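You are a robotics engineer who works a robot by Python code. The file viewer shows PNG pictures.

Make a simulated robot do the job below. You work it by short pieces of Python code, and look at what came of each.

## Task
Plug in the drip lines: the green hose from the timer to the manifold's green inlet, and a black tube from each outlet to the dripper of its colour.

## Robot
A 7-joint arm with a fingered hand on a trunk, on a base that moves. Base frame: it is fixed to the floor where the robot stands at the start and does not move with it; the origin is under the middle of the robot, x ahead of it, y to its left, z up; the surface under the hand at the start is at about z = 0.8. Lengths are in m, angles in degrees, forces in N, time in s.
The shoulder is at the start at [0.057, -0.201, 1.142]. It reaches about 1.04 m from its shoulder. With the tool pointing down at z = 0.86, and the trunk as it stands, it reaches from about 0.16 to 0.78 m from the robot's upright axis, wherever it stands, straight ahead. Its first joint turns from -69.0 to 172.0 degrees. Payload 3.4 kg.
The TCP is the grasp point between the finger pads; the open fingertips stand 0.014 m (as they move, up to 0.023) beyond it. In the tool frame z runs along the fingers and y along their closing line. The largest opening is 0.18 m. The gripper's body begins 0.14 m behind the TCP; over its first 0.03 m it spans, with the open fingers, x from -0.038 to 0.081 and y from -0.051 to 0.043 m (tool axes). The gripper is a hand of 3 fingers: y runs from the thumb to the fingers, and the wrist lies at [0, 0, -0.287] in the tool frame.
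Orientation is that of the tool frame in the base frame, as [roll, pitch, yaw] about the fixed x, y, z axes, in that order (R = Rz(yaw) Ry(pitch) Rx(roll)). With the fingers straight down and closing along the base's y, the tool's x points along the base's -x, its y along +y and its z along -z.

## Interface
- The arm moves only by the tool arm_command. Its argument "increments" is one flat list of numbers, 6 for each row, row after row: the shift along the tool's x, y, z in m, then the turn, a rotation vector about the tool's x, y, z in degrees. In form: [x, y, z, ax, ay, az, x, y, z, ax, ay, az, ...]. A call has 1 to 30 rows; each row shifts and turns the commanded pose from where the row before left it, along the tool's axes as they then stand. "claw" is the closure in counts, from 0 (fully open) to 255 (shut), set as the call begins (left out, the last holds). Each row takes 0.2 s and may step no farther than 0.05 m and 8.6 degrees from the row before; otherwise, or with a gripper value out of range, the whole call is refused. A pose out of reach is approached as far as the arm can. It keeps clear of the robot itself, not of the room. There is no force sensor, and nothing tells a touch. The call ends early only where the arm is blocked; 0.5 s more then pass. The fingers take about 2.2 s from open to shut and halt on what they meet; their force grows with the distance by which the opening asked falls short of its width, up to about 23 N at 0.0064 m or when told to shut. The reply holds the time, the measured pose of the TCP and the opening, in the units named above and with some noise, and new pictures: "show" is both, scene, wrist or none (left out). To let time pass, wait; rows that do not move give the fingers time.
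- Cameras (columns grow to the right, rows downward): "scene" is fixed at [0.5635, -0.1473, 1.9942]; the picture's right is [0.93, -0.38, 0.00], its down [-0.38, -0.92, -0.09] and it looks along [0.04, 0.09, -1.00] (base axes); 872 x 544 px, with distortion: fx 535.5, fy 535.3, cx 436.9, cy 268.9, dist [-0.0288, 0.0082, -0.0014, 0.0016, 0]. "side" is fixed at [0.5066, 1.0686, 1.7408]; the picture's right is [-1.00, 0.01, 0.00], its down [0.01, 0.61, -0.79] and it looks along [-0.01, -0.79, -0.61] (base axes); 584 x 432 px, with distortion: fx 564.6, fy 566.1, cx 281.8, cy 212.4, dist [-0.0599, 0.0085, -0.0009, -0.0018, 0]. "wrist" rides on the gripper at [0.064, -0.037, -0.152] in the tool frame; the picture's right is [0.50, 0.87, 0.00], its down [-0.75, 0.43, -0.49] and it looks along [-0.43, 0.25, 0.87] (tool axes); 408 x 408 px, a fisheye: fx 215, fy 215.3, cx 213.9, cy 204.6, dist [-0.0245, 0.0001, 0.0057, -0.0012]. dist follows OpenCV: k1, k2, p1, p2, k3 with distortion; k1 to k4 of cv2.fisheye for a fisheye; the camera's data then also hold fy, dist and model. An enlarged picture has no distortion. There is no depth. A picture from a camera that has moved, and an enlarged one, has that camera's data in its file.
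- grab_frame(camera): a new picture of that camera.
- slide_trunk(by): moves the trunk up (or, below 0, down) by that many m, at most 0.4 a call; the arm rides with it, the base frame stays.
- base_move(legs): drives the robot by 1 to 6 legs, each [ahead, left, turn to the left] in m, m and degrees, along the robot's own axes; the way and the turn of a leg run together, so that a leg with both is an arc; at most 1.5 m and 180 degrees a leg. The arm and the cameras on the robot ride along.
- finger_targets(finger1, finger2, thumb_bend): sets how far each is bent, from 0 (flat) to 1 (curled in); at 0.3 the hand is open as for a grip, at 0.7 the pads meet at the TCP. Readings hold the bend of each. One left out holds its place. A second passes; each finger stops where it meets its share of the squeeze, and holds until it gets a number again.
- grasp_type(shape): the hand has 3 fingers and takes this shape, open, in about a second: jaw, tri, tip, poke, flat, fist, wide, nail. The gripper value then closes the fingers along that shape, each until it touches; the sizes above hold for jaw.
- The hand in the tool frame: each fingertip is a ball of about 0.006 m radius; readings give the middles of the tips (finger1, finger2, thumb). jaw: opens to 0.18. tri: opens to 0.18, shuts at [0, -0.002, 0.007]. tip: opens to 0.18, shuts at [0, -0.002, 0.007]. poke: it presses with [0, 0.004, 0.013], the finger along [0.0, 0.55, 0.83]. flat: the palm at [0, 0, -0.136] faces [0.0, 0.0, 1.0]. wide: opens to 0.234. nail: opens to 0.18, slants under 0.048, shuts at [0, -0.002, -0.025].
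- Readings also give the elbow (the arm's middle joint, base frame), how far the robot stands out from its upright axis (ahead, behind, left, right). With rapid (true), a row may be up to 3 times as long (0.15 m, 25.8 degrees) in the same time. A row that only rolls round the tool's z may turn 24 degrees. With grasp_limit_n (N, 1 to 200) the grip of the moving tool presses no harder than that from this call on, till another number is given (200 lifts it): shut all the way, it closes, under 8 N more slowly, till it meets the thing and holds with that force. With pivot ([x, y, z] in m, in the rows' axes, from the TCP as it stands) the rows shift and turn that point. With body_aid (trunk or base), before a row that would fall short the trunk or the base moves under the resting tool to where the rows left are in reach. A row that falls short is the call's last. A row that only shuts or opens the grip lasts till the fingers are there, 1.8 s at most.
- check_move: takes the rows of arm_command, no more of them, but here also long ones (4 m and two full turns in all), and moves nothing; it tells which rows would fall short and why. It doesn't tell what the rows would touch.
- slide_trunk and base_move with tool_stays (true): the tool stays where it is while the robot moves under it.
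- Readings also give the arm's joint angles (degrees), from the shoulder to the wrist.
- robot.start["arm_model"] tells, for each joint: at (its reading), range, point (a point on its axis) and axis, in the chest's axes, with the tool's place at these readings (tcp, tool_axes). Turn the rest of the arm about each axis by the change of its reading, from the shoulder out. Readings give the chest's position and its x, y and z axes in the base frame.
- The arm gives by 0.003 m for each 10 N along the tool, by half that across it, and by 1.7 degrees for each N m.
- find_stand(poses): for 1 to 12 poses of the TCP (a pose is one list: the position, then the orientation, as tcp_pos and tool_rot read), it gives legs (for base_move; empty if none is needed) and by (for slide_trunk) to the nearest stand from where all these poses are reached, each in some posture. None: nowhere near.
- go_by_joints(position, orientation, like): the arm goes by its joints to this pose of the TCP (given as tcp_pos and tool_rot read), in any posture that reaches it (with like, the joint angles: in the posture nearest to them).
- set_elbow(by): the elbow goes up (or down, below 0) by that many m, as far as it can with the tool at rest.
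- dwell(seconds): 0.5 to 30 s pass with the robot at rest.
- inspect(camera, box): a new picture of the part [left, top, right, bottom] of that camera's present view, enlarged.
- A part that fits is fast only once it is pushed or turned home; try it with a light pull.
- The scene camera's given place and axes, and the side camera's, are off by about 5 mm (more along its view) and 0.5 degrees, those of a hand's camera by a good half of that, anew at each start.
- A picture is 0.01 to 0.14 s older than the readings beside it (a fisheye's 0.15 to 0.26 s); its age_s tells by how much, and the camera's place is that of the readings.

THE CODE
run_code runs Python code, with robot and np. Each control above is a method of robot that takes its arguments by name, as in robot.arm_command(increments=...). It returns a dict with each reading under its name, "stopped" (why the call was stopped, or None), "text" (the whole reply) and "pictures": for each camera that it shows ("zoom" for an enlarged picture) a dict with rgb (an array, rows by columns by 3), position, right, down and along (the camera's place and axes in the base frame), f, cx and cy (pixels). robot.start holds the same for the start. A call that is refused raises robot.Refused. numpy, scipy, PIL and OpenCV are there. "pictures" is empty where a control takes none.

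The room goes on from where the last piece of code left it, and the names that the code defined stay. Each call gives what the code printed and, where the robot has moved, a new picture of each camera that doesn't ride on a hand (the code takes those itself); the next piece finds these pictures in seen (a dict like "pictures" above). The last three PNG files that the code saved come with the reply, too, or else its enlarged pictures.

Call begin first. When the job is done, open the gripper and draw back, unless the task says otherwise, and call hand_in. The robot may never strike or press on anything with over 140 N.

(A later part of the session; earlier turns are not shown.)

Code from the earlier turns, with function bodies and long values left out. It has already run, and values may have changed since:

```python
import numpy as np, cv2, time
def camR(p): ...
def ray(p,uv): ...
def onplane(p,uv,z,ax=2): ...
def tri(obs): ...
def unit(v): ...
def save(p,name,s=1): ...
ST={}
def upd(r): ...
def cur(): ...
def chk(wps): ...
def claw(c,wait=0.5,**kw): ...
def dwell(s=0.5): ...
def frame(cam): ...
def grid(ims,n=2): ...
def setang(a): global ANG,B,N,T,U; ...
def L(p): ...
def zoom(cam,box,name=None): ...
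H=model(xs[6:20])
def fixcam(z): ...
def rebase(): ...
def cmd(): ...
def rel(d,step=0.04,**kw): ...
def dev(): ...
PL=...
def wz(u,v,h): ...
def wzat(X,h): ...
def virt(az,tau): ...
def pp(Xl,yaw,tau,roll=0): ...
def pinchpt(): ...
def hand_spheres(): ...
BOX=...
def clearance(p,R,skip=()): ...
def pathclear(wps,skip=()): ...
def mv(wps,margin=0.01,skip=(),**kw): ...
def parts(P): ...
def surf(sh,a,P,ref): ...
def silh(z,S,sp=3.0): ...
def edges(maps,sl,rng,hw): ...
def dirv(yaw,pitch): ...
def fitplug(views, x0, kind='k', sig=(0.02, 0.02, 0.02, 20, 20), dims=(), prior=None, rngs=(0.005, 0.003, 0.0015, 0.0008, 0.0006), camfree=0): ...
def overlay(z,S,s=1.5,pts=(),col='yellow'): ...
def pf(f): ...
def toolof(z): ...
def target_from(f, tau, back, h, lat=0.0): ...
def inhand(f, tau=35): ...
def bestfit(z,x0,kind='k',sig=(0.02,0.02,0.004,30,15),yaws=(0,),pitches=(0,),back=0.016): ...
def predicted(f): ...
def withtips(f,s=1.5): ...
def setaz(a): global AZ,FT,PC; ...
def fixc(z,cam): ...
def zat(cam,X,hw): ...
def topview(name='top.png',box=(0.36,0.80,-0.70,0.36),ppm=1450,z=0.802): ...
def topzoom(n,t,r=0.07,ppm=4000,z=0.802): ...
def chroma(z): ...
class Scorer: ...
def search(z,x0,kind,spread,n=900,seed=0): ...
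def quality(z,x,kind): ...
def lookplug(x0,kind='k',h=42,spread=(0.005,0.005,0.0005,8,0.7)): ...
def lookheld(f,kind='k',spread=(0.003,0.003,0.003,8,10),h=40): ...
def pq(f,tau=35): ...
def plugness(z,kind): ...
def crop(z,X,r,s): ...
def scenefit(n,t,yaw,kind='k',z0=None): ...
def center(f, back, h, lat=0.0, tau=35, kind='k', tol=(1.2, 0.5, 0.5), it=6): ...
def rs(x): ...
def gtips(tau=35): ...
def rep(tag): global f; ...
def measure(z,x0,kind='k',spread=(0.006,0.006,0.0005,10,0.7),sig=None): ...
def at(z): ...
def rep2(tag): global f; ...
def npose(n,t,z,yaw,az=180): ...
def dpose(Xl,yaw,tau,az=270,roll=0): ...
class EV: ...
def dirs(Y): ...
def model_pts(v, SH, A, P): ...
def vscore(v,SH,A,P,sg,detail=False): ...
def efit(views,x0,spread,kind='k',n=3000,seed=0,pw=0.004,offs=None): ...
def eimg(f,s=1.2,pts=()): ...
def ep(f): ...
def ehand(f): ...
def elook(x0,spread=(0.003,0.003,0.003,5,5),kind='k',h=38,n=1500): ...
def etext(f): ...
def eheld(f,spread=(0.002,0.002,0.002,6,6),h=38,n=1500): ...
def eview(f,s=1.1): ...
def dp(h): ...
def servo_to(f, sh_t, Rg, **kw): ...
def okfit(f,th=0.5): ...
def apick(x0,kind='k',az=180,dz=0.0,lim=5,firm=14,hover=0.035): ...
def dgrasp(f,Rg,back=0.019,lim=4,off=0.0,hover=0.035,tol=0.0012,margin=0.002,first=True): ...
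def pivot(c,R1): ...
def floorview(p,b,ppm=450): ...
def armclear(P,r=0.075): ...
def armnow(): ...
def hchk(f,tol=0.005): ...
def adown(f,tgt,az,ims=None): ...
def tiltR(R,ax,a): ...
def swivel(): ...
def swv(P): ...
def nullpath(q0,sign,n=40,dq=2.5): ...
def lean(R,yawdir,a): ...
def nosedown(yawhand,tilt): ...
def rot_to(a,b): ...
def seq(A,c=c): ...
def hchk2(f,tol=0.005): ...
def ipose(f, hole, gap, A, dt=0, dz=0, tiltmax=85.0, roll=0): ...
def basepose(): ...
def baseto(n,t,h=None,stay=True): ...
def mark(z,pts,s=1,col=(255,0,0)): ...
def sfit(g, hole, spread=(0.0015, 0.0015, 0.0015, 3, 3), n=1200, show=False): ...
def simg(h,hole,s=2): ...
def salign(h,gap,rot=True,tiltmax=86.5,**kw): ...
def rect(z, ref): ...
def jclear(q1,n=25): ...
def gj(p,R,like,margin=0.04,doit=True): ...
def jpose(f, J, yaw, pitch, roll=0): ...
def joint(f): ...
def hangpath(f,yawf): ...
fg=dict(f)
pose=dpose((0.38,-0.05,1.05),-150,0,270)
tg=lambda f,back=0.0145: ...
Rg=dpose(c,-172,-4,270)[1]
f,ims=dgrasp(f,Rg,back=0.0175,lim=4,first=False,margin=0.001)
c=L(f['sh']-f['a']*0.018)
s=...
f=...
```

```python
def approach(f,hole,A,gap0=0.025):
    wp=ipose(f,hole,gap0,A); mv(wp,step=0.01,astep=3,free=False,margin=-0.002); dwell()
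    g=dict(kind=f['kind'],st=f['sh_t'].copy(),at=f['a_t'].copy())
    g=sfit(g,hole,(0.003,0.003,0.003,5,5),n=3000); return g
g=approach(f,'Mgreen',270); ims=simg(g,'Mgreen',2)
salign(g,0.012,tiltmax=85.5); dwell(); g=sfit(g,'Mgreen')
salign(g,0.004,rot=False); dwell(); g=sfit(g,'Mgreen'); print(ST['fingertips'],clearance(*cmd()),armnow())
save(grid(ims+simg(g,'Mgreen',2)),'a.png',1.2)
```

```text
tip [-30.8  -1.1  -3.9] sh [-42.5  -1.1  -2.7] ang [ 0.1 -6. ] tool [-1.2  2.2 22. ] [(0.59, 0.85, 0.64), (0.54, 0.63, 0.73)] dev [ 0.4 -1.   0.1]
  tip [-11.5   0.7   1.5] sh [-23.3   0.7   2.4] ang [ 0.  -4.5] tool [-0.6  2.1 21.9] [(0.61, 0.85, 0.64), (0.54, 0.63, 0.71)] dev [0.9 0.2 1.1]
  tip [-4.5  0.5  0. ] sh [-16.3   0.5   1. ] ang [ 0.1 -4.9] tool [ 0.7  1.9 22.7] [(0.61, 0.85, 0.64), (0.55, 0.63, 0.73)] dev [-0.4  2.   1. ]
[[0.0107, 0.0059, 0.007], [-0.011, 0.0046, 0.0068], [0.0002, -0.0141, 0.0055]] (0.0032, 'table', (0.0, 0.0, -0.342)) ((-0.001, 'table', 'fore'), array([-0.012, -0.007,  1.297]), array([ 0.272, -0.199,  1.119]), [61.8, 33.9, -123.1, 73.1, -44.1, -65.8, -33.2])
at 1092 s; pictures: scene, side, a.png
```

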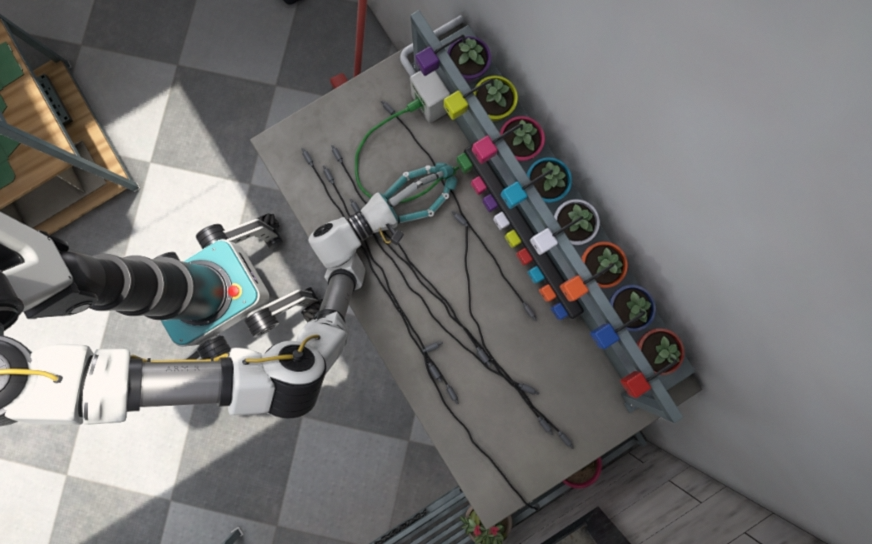

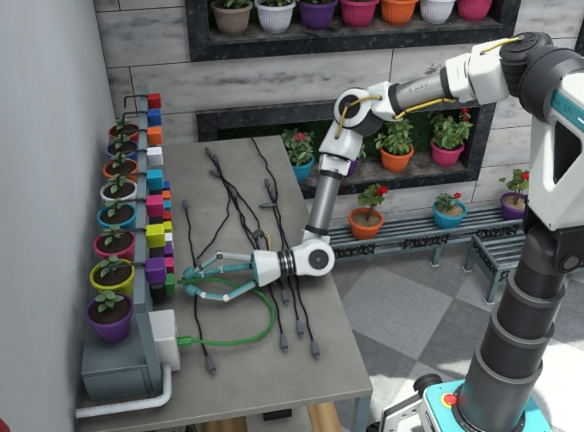

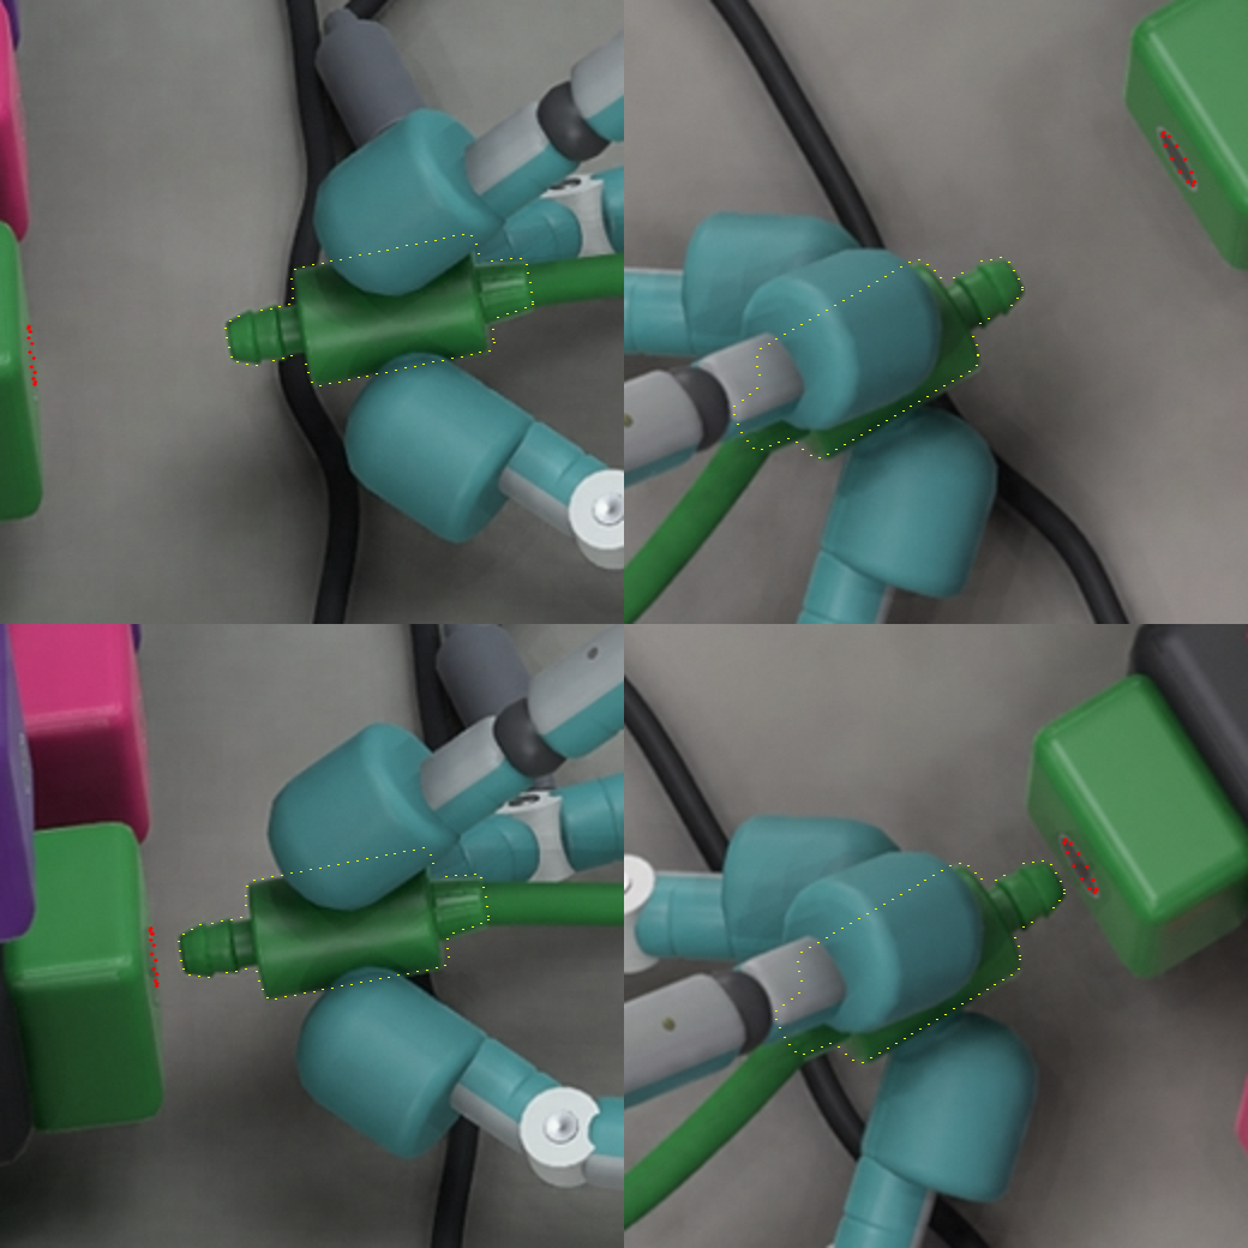

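```python
def push(g,hole,maxdev=0.0075,log=None):
    salign(g,-0.0035,rot=False,step=0.003); dwell(); g=sfit(g,hole)
    if log is not None: log.append(simg(g,hole,1.5))
    for i in range(7):
        if g['she'][0]>-0.0005 or -dev()[0]/1000>maxdev: break
        rel([0.003,0,0],step=0.0015,free=False); dwell(); g=sfit(g,hole,(0.0015,0.001,0.001,2,2))
    if log is not None: log.append(simg(g,hole,1.5))
    return g
log=[]; g=push(g,'Mgreen',log=log); print(ST['fingertips'])
save(grid(sum(log,[])),'a.png',1.5)
```

```text
tip [ 2.3  0.8 -1.5] sh [-9.4  0.6 -0.2] ang [ 0.9 -6.3] tool [-0.8  2.5 22.7] [(0.57, 0.85, 0.65), (0.45, 0.61, 0.68)] dev [-1.5  1.1  0.5]
  tip [ 3.8  0.6 -2.4] sh [-7.9  0.6 -0.7] ang [-0.1 -8. ] tool [ 0.1  4.5 21.4] [(0.53, 0.84, 0.65), (0.47, 0.61, 0.68)] dev [-1.6  2.1  1.9]
  tip [ 5.4  0.6 -2.5] sh [-6.4  0.6 -1. ] ang [-0.4 -6.9] tool [-0.7  4.  21.1] [(0.51, 0.85, 0.65), (0.45, 0.61, 0.68)] dev [-2.7  1.3  1. ]
  tip [ 6.   0.9 -2. ] sh [-5.7  0.9 -0.7] ang [ 0.1 -6.4] tool [-0.2  3.7 19.9] [(0.51, 0.84, 0.64), (0.43, 0.58, 0.65)] dev [-4.   2.1  1. ]
  tip [ 6.9  0.9 -1.9] sh [-4.8  1.  -0.7] ang [-0.5 -6. ] tool [ 0.6  4.  21.3] [(0.5, 0.85, 0.64), (0.41, 0.58, 0.63)] dev [-7.5  2.9  1.4]
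  tip [ 7.6  0.6 -2.4] sh [-4.2  0.8 -1.4] ang [-0.9 -5. ] tool [ 0.4  3.3 19.9] [(0.49, 0.84, 0.62), (0.41, 0.58, 0.63)] dev [-8.5  2.5 -0.1]
[[0.0118, 0.0061, 0.0068], [-0.0098, 0.0058, 0.0061], [0.0002, -0.0141, 0.0055]]
at 1099 s; pictures: scene, side, a.png
```

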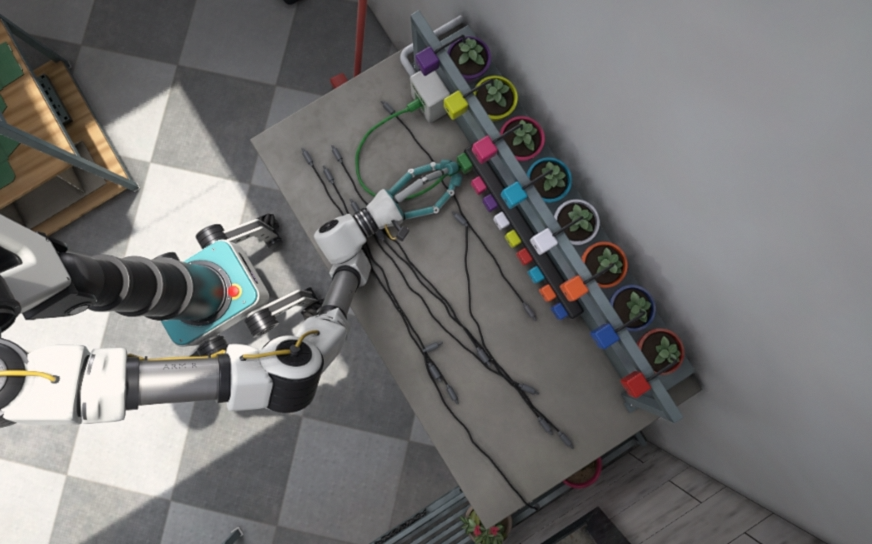

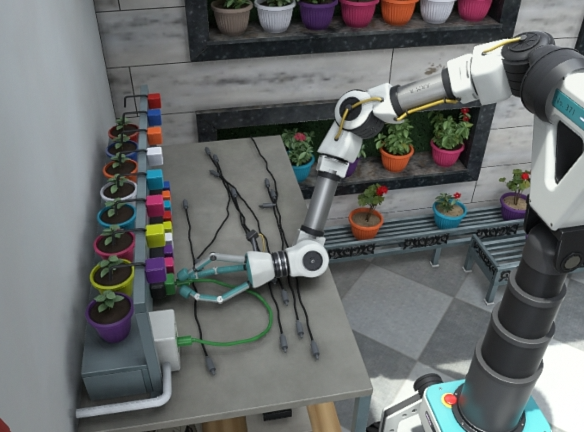

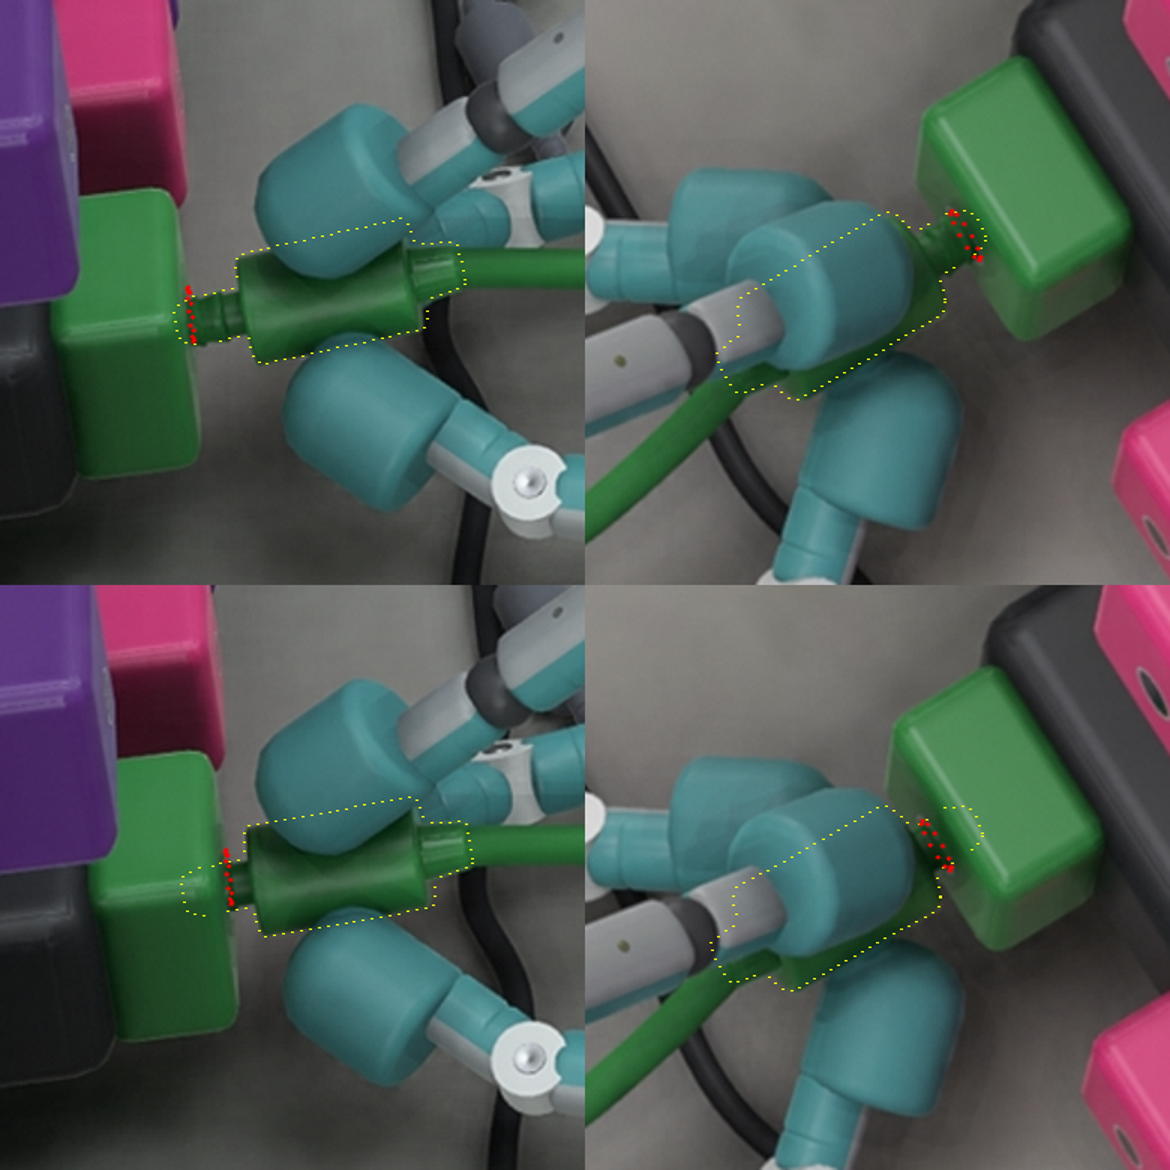

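```python
rel([0,0,-0.0018],step=0.001,free=False); dwell(); g=sfit(g,'Mgreen',(0.0015,0.001,0.001,2,2)); print(ST['fingertips'])
if g['she'][0]<-0.0005:
    rel([0.002,0.001,0],step=0.001,free=False); dwell(); g=sfit(g,'Mgreen',(0.0015,0.001,0.001,2,2)); print(ST['fingertips'])
save(grid(simg(g,'Mgreen',2.3)),'a.png')
```

```text
tip [ 7.8  0.6 -2.1] sh [-4.   1.1 -1. ] ang [-2.3 -5.4] tool [ 1.1  3.7 21.2] [(0.49, 0.84, 0.64), (0.4, 0.58, 0.66)] dev [-9.5  3.6  2.5]
[[0.0118, 0.0061, 0.0068], [-0.0098, 0.0058, 0.0061], [0.0002, -0.0141, 0.0055]]
  tip [11.7  0.8 -2.9] sh [ 0.   1.  -1.5] ang [-0.9 -6.7] tool [-0.9  4.2 22.7] [(0.4, 0.86, 0.64), (0.35, 0.58, 0.66)] dev [-9.   0.4  2.7]
[[0.0121, 0.007, 0.0062], [-0.0098, 0.0058, 0.0061], [-0.0004, -0.0128, 0.0056]]
at 1102 s; pictures: scene, side, a.png
```

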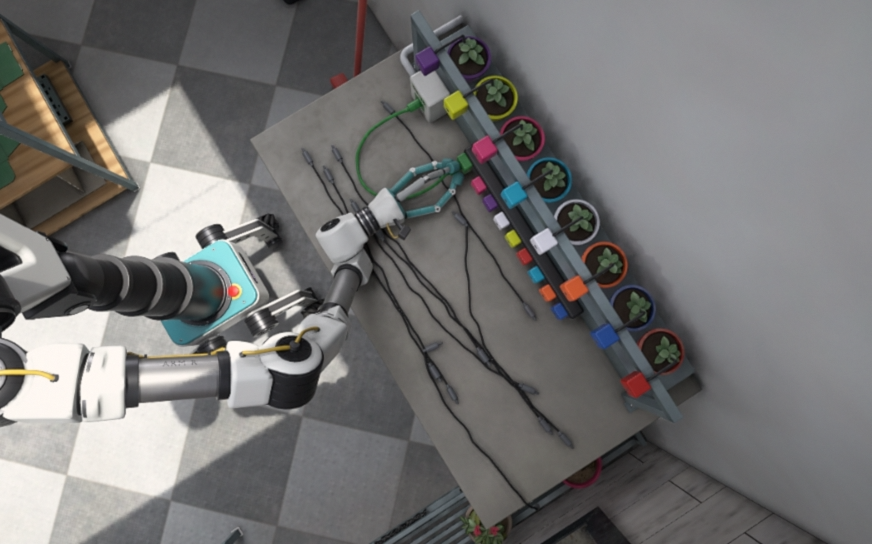

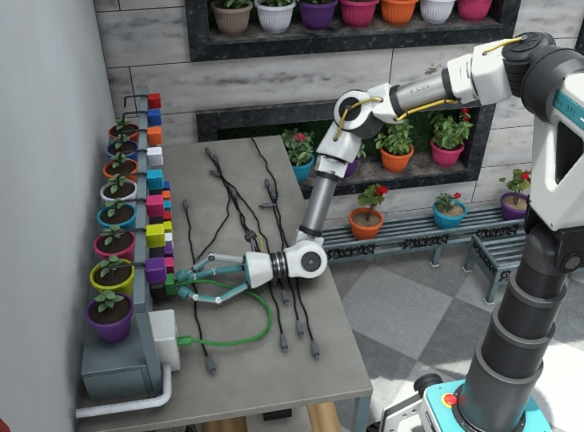

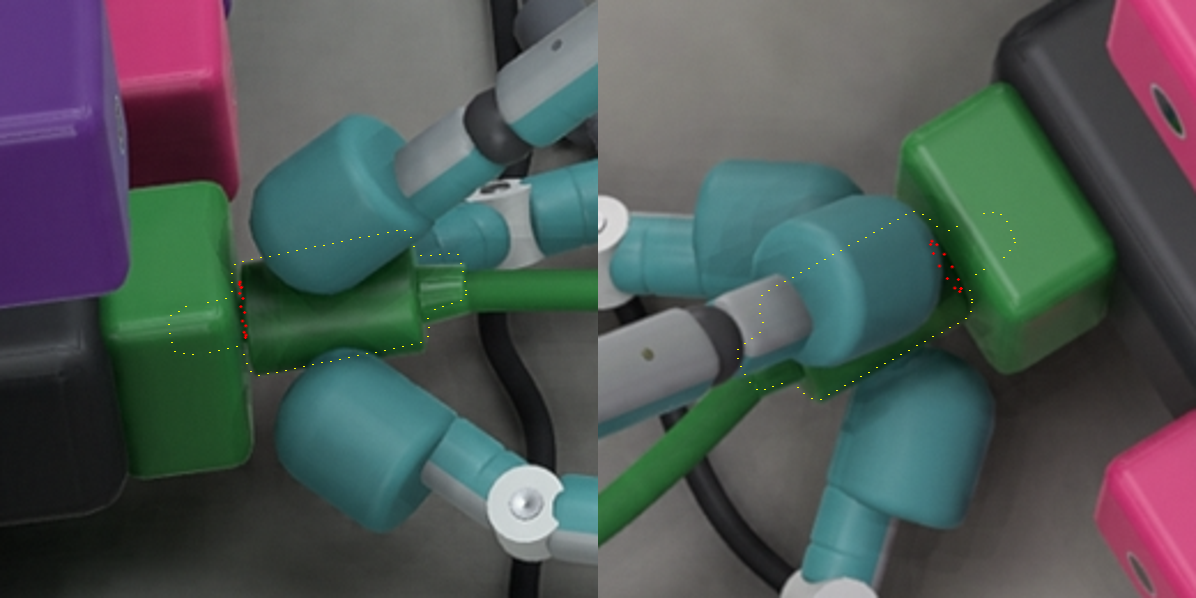

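```python
rel([0.0015,0,0.0015],step=0.001,free=False); dwell(); g=sfit(g,'Mgreen',(0.0015,0.001,0.001,2,2)); ims=simg(g,'Mgreen',2)
def pulltest(g,hole,amt=0.0022):
    d=dev()[0]/1000; rel([d,0,0],step=0.003,free=False); dwell(); d=dev()[0]/1000
    rel([d-amt,0,0],step=0.002,free=False); dwell(); g=sfit(g,hole,(0.0015,0.001,0.001,2,2)); d=dev()/1000; rel([d[0],0,0],free=False); return g
g=pulltest(g,'Mgreen'); ims+=simg(g,'Mgreen',2)
save(grid(ims),'a.png',1.1)
```

```text
tip [14.2  1.8 -3.2] sh [ 2.5  1.7 -1.8] ang [ 0.2 -6.9] tool [-0.4  4.2 21.3] [(0.35, 0.84, 0.64), (0.36, 0.63, 0.78)] dev [-6.6  1.7  0.8]
  tip [13.8  1.3 -3.4] sh [ 2.   1.4 -2.2] ang [-0.  -5.9] tool [-0.6  4.6 22.1] [(0.36, 0.88, 0.64), (0.34, 0.64, 0.79)] dev [2.3 1.2 0.8]
at 1106 s; pictures: scene, side, a.png
```

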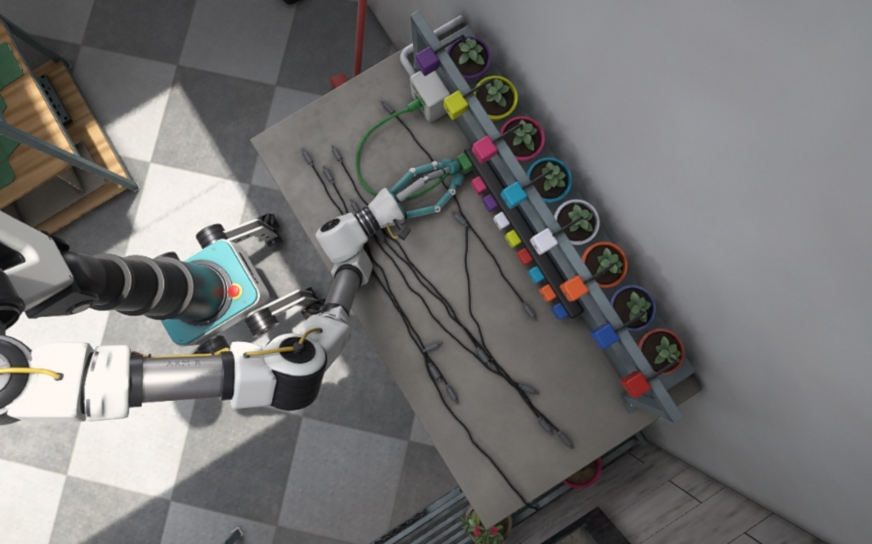

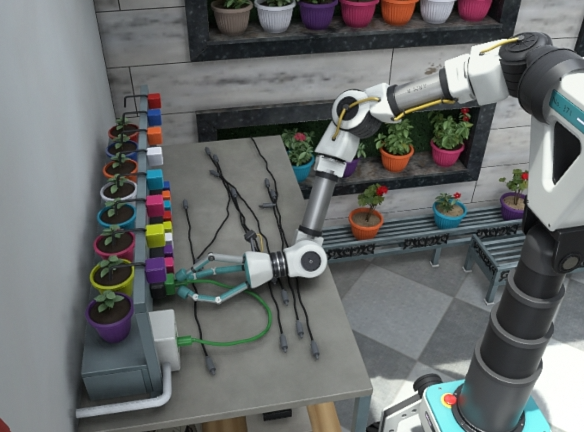

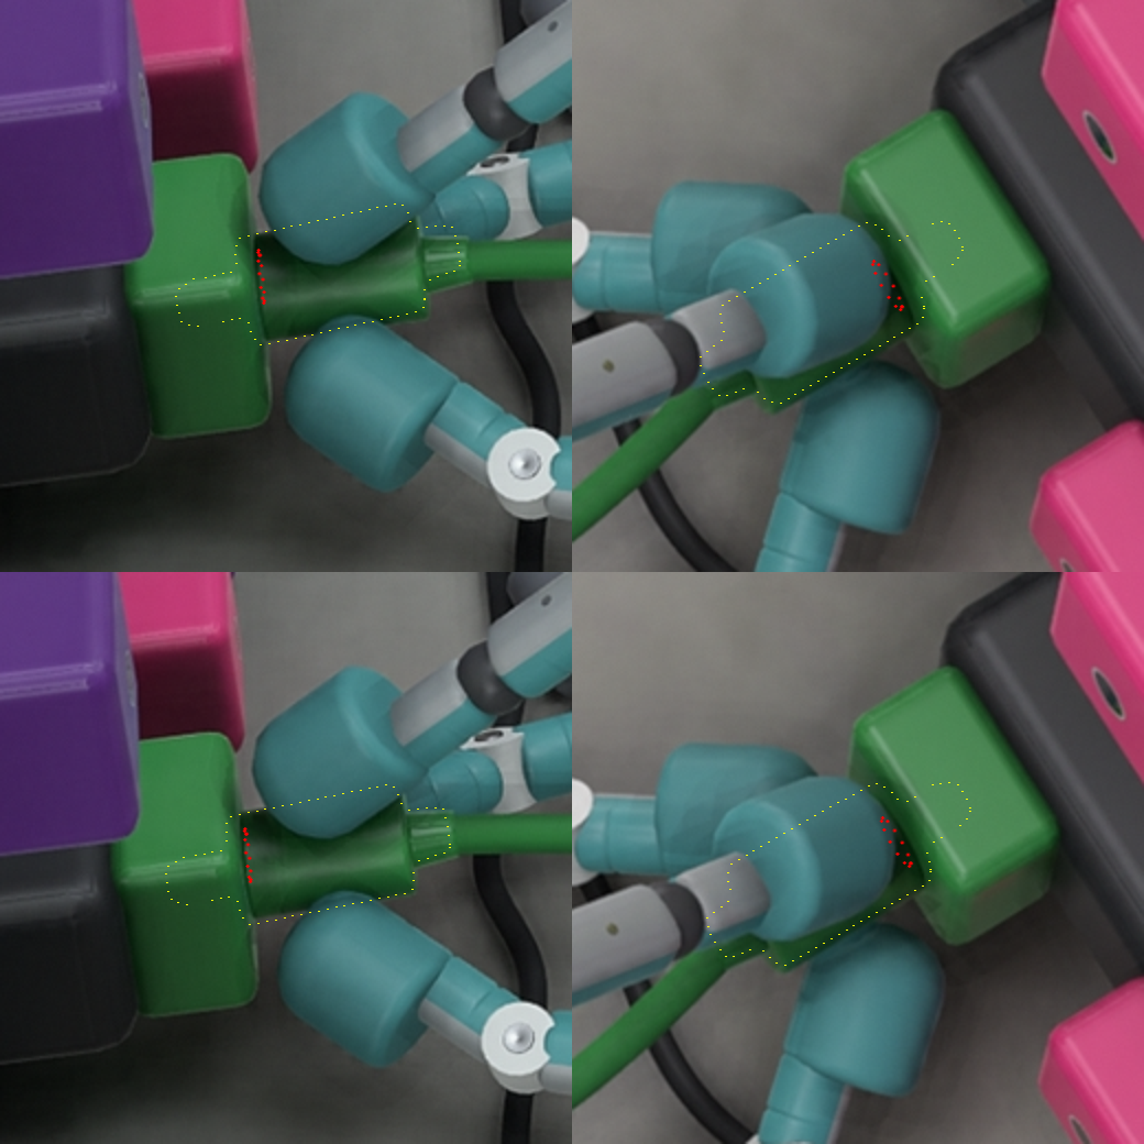

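```python
claw(205)
rel([-0.025,0,0.002],step=0.008,free=False); rel([-0.025,0,0.012],step=0.008,free=False); rel([-0.02,0,0.07],step=0.015,free=False)
def seatfit(hole,kind='k'):
    X=H[hole]; zs=zat('side',X-N*0.02,49); zc=zat('scene',X-N*0.02,73)
    vs=crop(zs,X-N*0.018,110,1); vc=crop(zc,X-N*0.018,110,1)
    h=efit([vs,vc],np.r_[L(X)+[0.001,0,0],0,0],(0.002,0.001,0.001,2,2),kind,n=1500)
    print(hole,(L(h['sh']-X)*1000).round(1),h['x'][3:].round(1),h['q']); return h
ims=[]
for k in ('timer','Mgreen'):
    h=seatfit(k,'g'); ims+=simg(h,k,2.5)
save(grid(ims),'a.png')
```

```text
timer [ 1.5  1.1 -2.2] [-0.8 -0.1] [(0.65, 1.0, 1.0), (0.57, 1.0, 1.0)]
Mgreen [ 0.9  0.8 -1.7] [ 0.6 -1.5] [(0.61, 1.0, 1.0), (0.55, 1.0, 1.0)]
at 1112 s; pictures: scene, side, a.png
```

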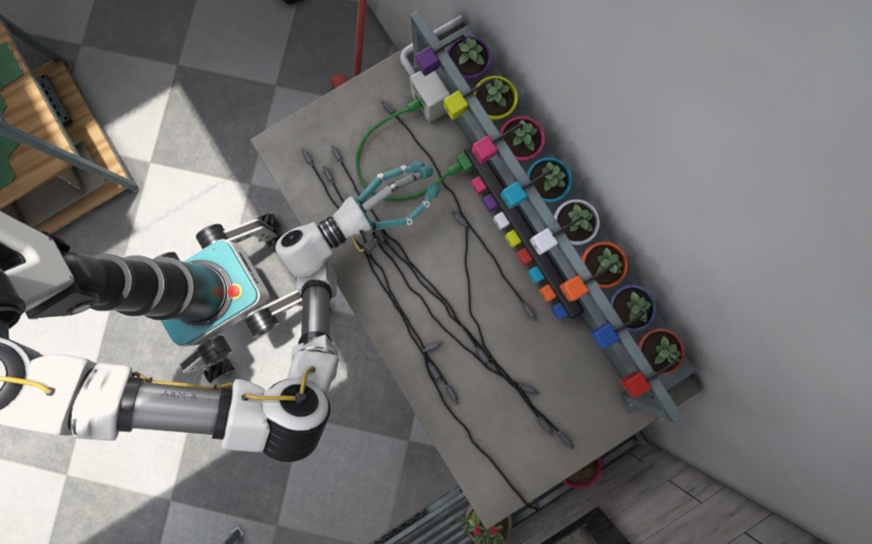

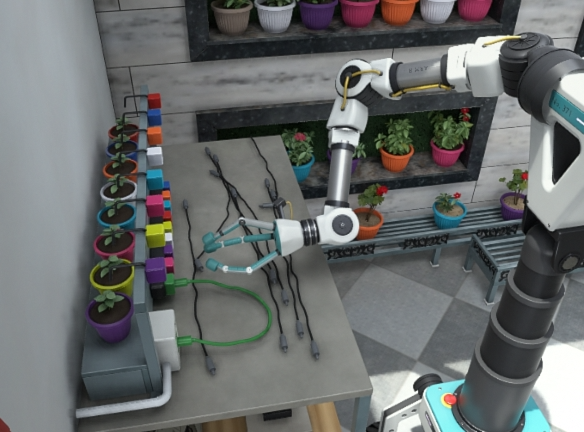

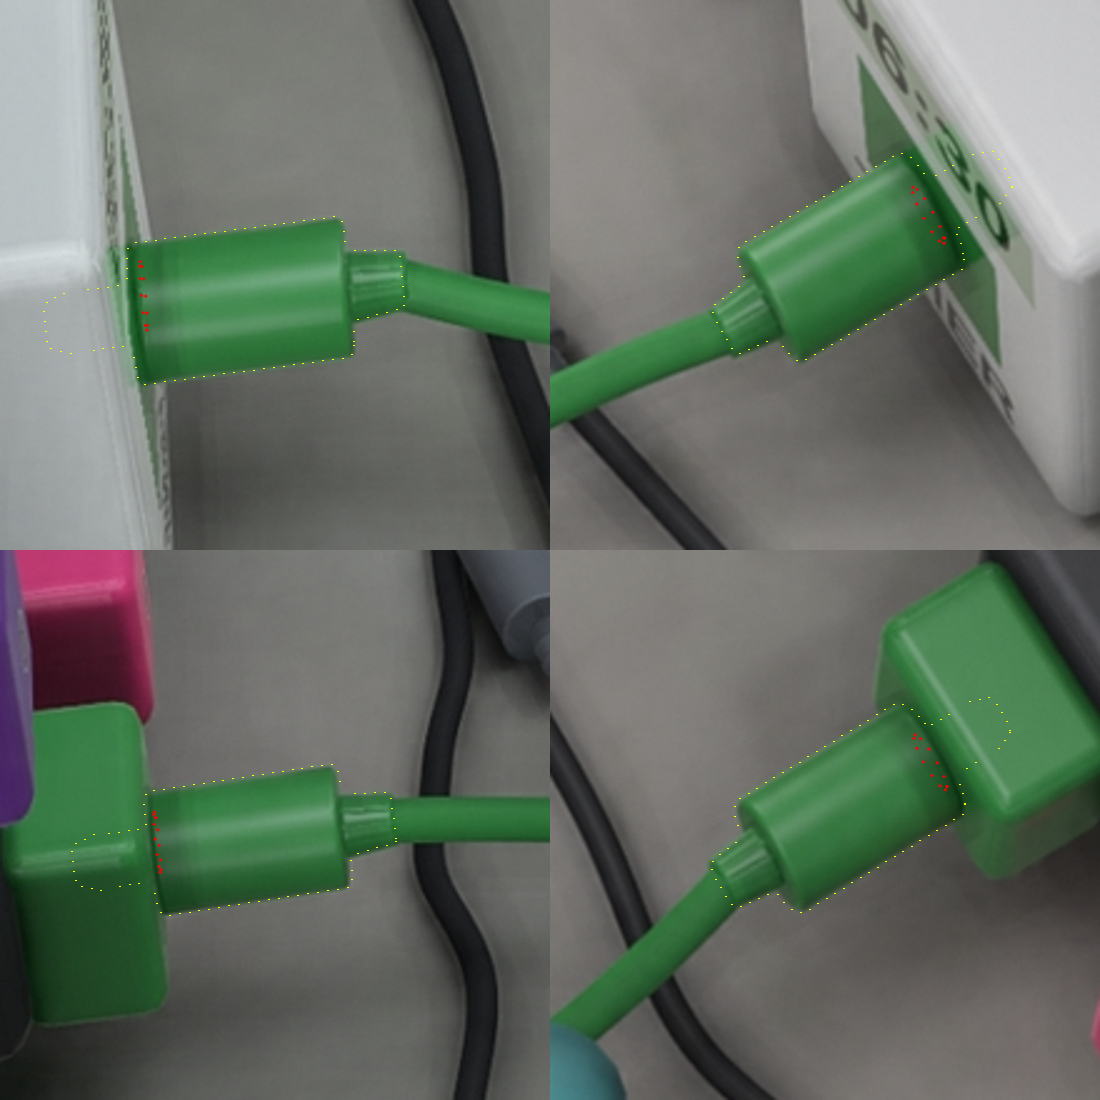

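```python
OFF={k:np.array([0,0.0009,-0.0019]) for k in H}
mv([dpose((0.62,-0.05,0.98),-30,65,270),dpose((0.52,-0.12,1.0),-70,30,270),dpose((0.48,-0.16,1.0),-90,0,270)],step=0.035); print(armnow())
claw(195,grasp_limit_n=200)
baseto(-0.03,-0.25,0,stay=False); print(armnow(),L(cur()[0]))
mv(dpose((0.49,-0.76,0.88),-90,5,270)); dwell(); print(armnow())
w=fixcam(frame('wrist')); save(w,'b.png',2)
```

```text
((0.288, 'drip3', 'fore'), array([-0.011, -0.008,  1.294]), array([ 0.164, -0.352,  1.276]), [83.8, 67.6, -81.1, 115.2, 88.2, -93.5, -42.8])
 base [-0.031 -0.24   0.087] None tool moved [ 0.0078 -0.4339  0.0004]
((0.287, 'drip7', 'fore'), array([-0.004, -0.449,  1.295]), array([ 0.174, -0.791,  1.277]), [83.9, 67.3, -81.1, 115.6, 88.2, -93.8, -42.3]) [ 0.4878 -0.5949  1.0078]
((0.265, 'rail', 'fore'), array([-0.004, -0.45 ,  1.294]), array([ 0.132, -0.808,  1.247]), [71.5, 73.0, -85.1, 99.3, 77.5, -79.9, -62.0])
at 1124 s; pictures: scene, side, b.png
```

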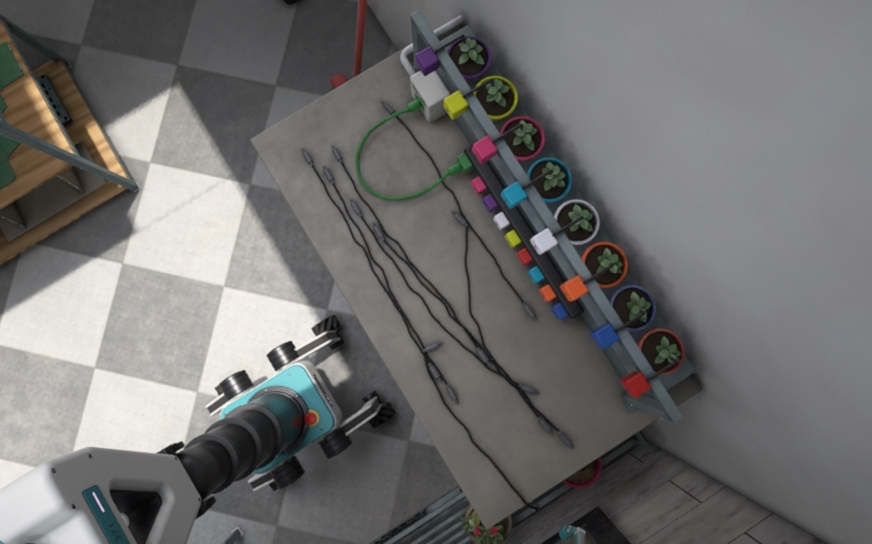

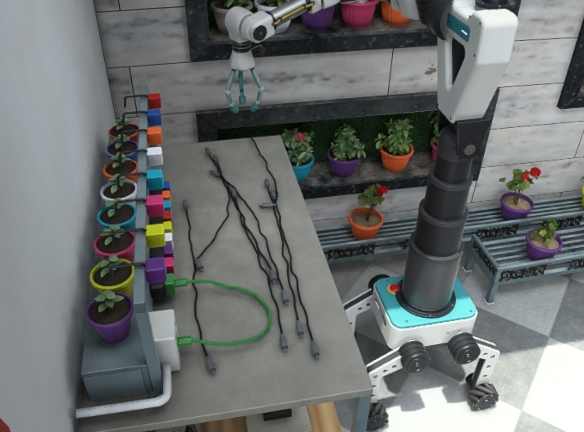

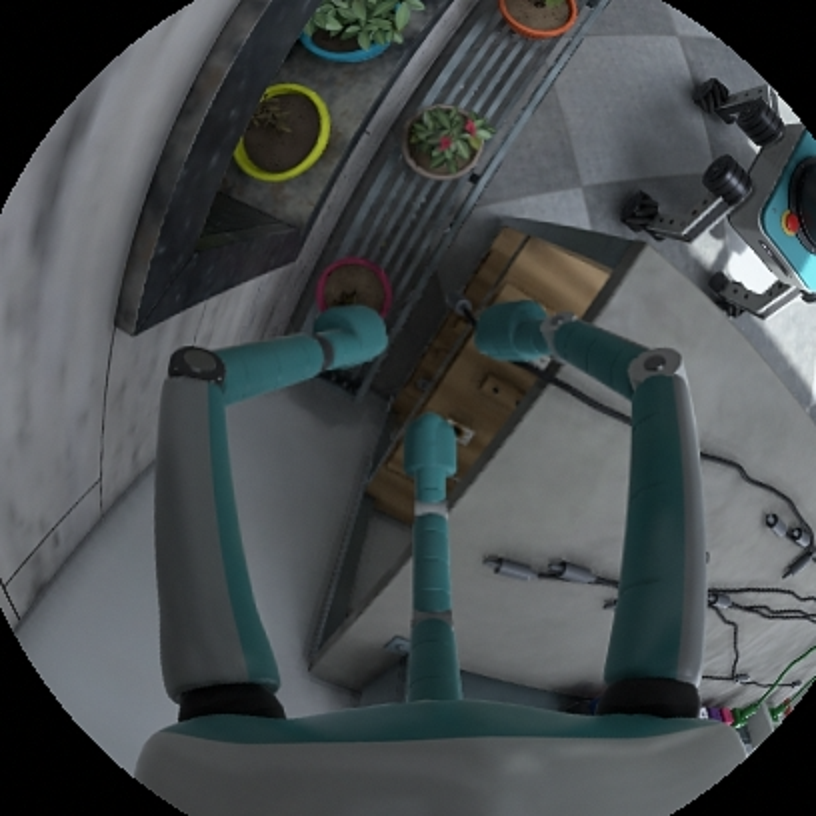

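```python
sd=fixc(frame('side'),'side'); sc=fixc(frame('scene'),'scene')
X,e=tri([(w,(59,163)),(sc,(598,508))]); print(L(X),e)
X,e=tri([(w,(59,163)),(sd,(197,113))]); print(L(X),e)
print(L(onplane(sc,(598,508),0.8)))
X,e=tri([(w,(176.5,143)),(sc,(583,470))]); print('pinkpot',L(X),e)
z=wz(232,155,30); save(z,'a.png',1.2); save(zoom('side',[170,60,400,230]),'c.png',1.5)
```

```text
[ 0.569  -0.8283  0.8649] [0.0851 0.0851]
[ 0.6433 -1.0178  0.7373] [0.0039 0.0039]
[ 0.6067 -0.7726  0.8   ]
pinkpot [ 0.659  -0.8917  0.2363] [0.0113 0.0113]
at 1124 s; pictures: a.png, c.png
```

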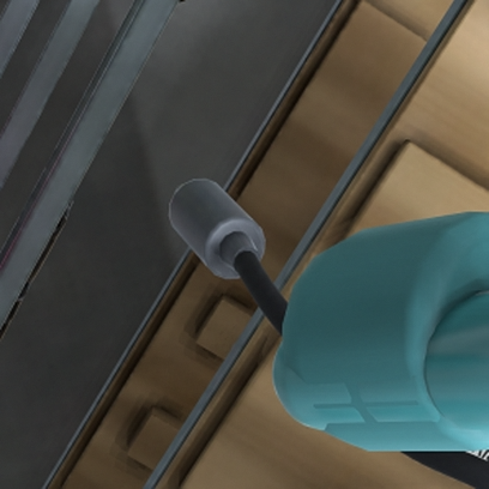

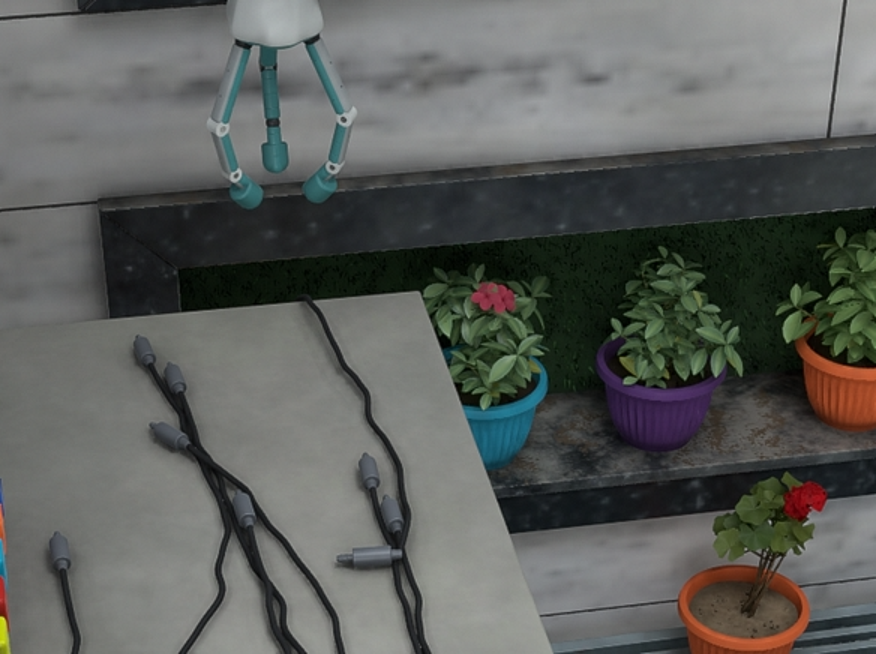

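```python
BOX['rwall']=((-3,3),(-3,-1.005),(0,3)); BOX['bench']=((-1.5,0.9),(-1.0,-0.74),(0,0.5))
d=ray(z,(197/1.2,203/1.2)); X=L(np.array(z['position'])+d*(0.68-z['position'][2])/d[2]); print(X)
f=efit([z],np.r_[X,-90,-69],(0.006,0.006,0.015,10,10),'k',n=4000); ehand(f); ep(f); ims=eimg(f,1.2)
c=L(f['sh']-f['a']*0.018)
mv(dpose(c+[0,0,0.11],-90,5,270)); dwell()
f=elook(f['x'],(0.004,0.004,0.008,6,6),'k',h=36,n=3000); etext(f); ims.append(eview(f)); print(joint(f))
save(grid(ims),'a.png',1.2); save(frame('wrist'),'b.png',1.6)
```

```text
[ 0.4916 -0.7511  0.68  ]
 efit [  0.4952  -0.7389   0.6843  11.8327 -81.5118] 0.866 [(0.5, 0.87, 1.0)]
 tool: sh [ -6.1  11.1 139. ] a [-0.168  0.066  0.983] | x [  0.4963  -0.7397   0.6772  -5.6533 -80.3508] [(0.46, 0.86, 1.0)] [-0.2  0.3 -1.6]
[ 0.4903 -0.7391  0.7129]
at 1126 s; pictures: scene, side, a.png, b.png
```

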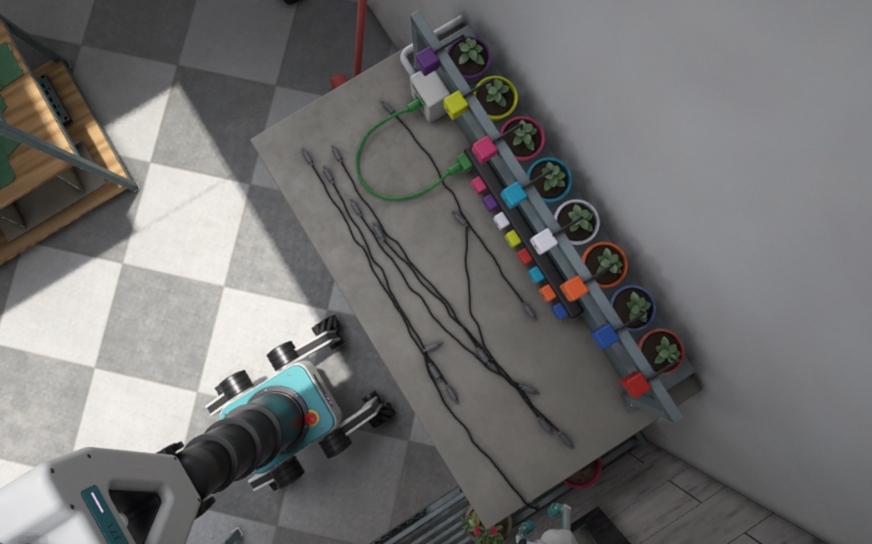

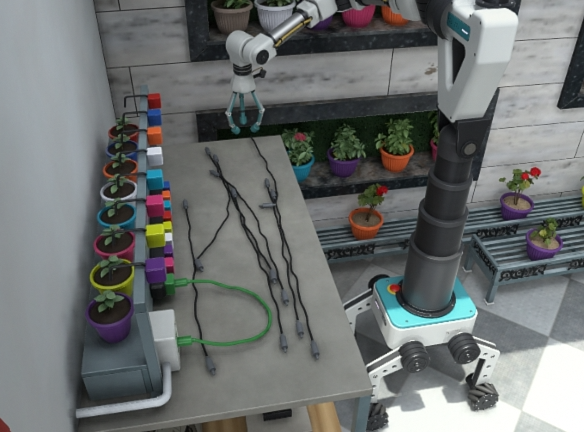

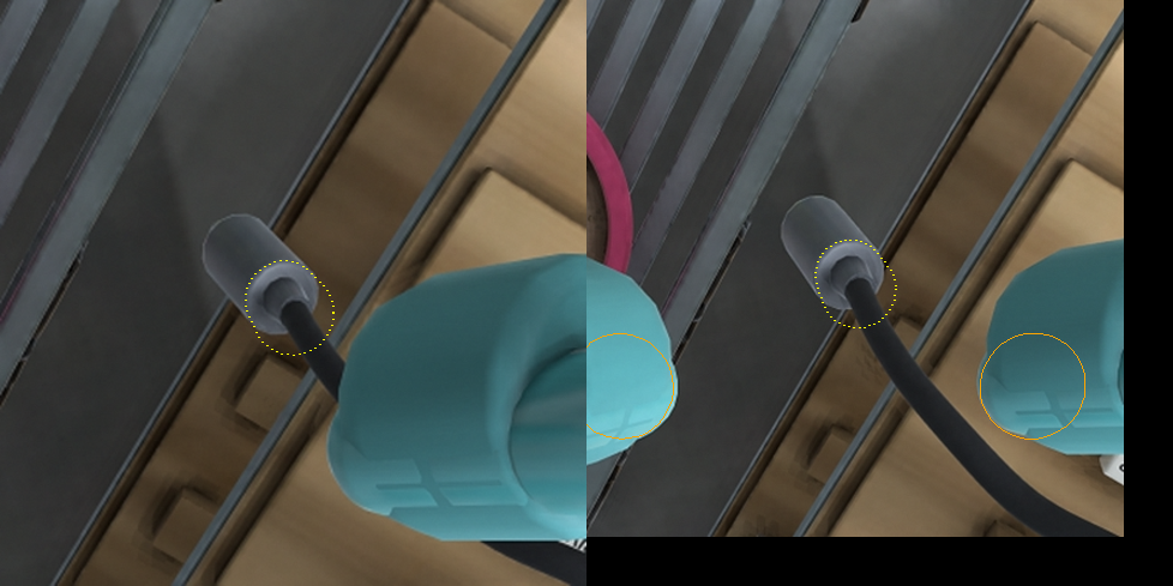

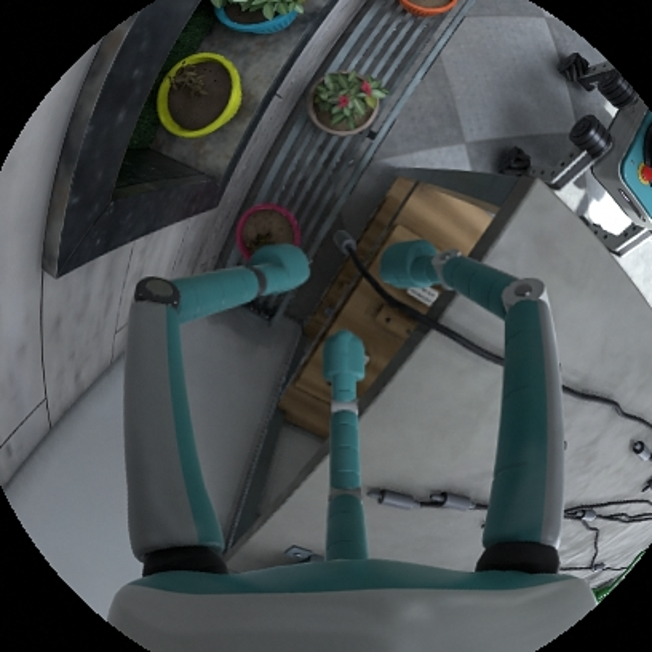

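```python
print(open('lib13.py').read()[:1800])
z2=f['views'][0]
Xr,e=tri([(z,(283/1.2,298/1.2)),(z2,((849-586)/1.2/1.1,275/1.2/1.1))]); print(L(Xr),e)
Xf,e=tri([(z,(236/1.2,250/1.2)),(z2,((813-586)/1.2/1.1,231/1.2/1.1))]); print(L(Xf),e,np.linalg.norm(Xf-Xr))
```

```text
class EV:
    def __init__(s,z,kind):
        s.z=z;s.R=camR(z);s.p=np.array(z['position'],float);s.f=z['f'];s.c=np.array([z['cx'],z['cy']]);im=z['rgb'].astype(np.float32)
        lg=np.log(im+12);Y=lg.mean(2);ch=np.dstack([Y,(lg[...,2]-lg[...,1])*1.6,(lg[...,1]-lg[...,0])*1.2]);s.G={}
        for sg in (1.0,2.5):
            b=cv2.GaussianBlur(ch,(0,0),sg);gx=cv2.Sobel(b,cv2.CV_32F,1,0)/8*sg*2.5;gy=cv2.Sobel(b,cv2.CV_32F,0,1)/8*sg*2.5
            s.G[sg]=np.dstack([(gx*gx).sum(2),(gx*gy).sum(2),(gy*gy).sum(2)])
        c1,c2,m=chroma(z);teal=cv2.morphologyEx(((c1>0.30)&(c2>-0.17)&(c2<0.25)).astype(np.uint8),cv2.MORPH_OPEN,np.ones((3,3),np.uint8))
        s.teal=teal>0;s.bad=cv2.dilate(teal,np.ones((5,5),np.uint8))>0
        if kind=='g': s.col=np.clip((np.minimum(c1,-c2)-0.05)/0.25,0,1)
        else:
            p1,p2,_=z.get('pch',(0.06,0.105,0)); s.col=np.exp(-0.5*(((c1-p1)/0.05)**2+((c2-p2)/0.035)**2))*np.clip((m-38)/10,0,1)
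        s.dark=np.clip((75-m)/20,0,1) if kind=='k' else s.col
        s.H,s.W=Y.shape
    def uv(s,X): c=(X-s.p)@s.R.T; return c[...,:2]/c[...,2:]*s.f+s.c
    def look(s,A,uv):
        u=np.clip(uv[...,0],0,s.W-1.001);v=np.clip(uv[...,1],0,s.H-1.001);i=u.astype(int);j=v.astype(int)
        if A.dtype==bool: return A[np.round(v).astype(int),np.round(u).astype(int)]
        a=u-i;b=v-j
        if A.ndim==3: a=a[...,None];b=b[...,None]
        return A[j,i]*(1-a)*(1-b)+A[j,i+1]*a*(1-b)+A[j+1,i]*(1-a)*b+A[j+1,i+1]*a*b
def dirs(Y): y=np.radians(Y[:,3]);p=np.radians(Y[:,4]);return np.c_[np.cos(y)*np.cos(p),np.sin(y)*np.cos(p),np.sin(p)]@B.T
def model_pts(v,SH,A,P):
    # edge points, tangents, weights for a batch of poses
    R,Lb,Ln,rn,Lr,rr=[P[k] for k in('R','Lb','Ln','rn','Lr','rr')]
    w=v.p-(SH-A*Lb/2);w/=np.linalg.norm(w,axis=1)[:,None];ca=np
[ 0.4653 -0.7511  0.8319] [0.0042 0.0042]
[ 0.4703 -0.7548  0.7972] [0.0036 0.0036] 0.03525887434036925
at 1126 s; pictures: none, as the robot has not moved
```

```python
c1,c2,m=chroma(z2); 
for uv in ((813,231),(825,245),(849,255),(880,340),(750,250)):
    u,v=int((uv[0]-586)/1.32),int(uv[1]/1.32); print(uv,c1[v-2:v+3,u-2:u+3].mean().round(3),c2[v-2:v+3,u-2:u+3].mean().round(3),m[v-2:v+3,u-2:u+3].mean().round())
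def guess(z,uvr,uvf,rpx,kind='k'):
    # rear-face centre, front-rim centre (pixels), rear-face radius in px; plug points away from the camera
    P=PL[kind]; dr=ray(z,uvr); df=ray(z,uvf); D=P['R']*z['f']/rpx/(dr@camR(z)[2]); o=np.array(z['position']); Xr=o+dr*D
    b=df@(Xr-o); disc=b*b-D*D+P['Lb']**2; Xf=o+df*(b+np.sqrt(max(disc,0))); a=L(unit(Xf-Xr))
    return np.r_[L(Xf),np.degrees(np.arctan2(a[1],a[0])),np.degrees(np.arcsin(a[2]))]
x0=guess(z2,((849-586)/1.32,275/1.32),((813-586)/1.32,229/1.32),35/1.32); print(x0)
f=efit([z2],x0,(0.002,0.002,0.004,4,4),'k',n=2000); ehand(f); etext(f); save(eview(f,1.5),'a.png')
```

```text
(813, 231) 0.061 0.021 71.0
(825, 245) 0.069 0.04 74.0
(849, 255) 0.057 0.096 105.0
(880, 340) 0.052 0.046 38.0
(750, 250) 0.008 0.005 59.0
[  0.4965  -0.7496   0.6561 -79.9048 -70.8196]
 tool: sh [ -4.    1.3 150.4] a [-0.051 -0.257  0.965] | x [  0.4942  -0.7504   0.6666 -81.7519 -70.118 ] [(0.69, 0.31, 1.0)] [-0.2  0.3 -1.6]
at 1126 s; pictures: a.png
```

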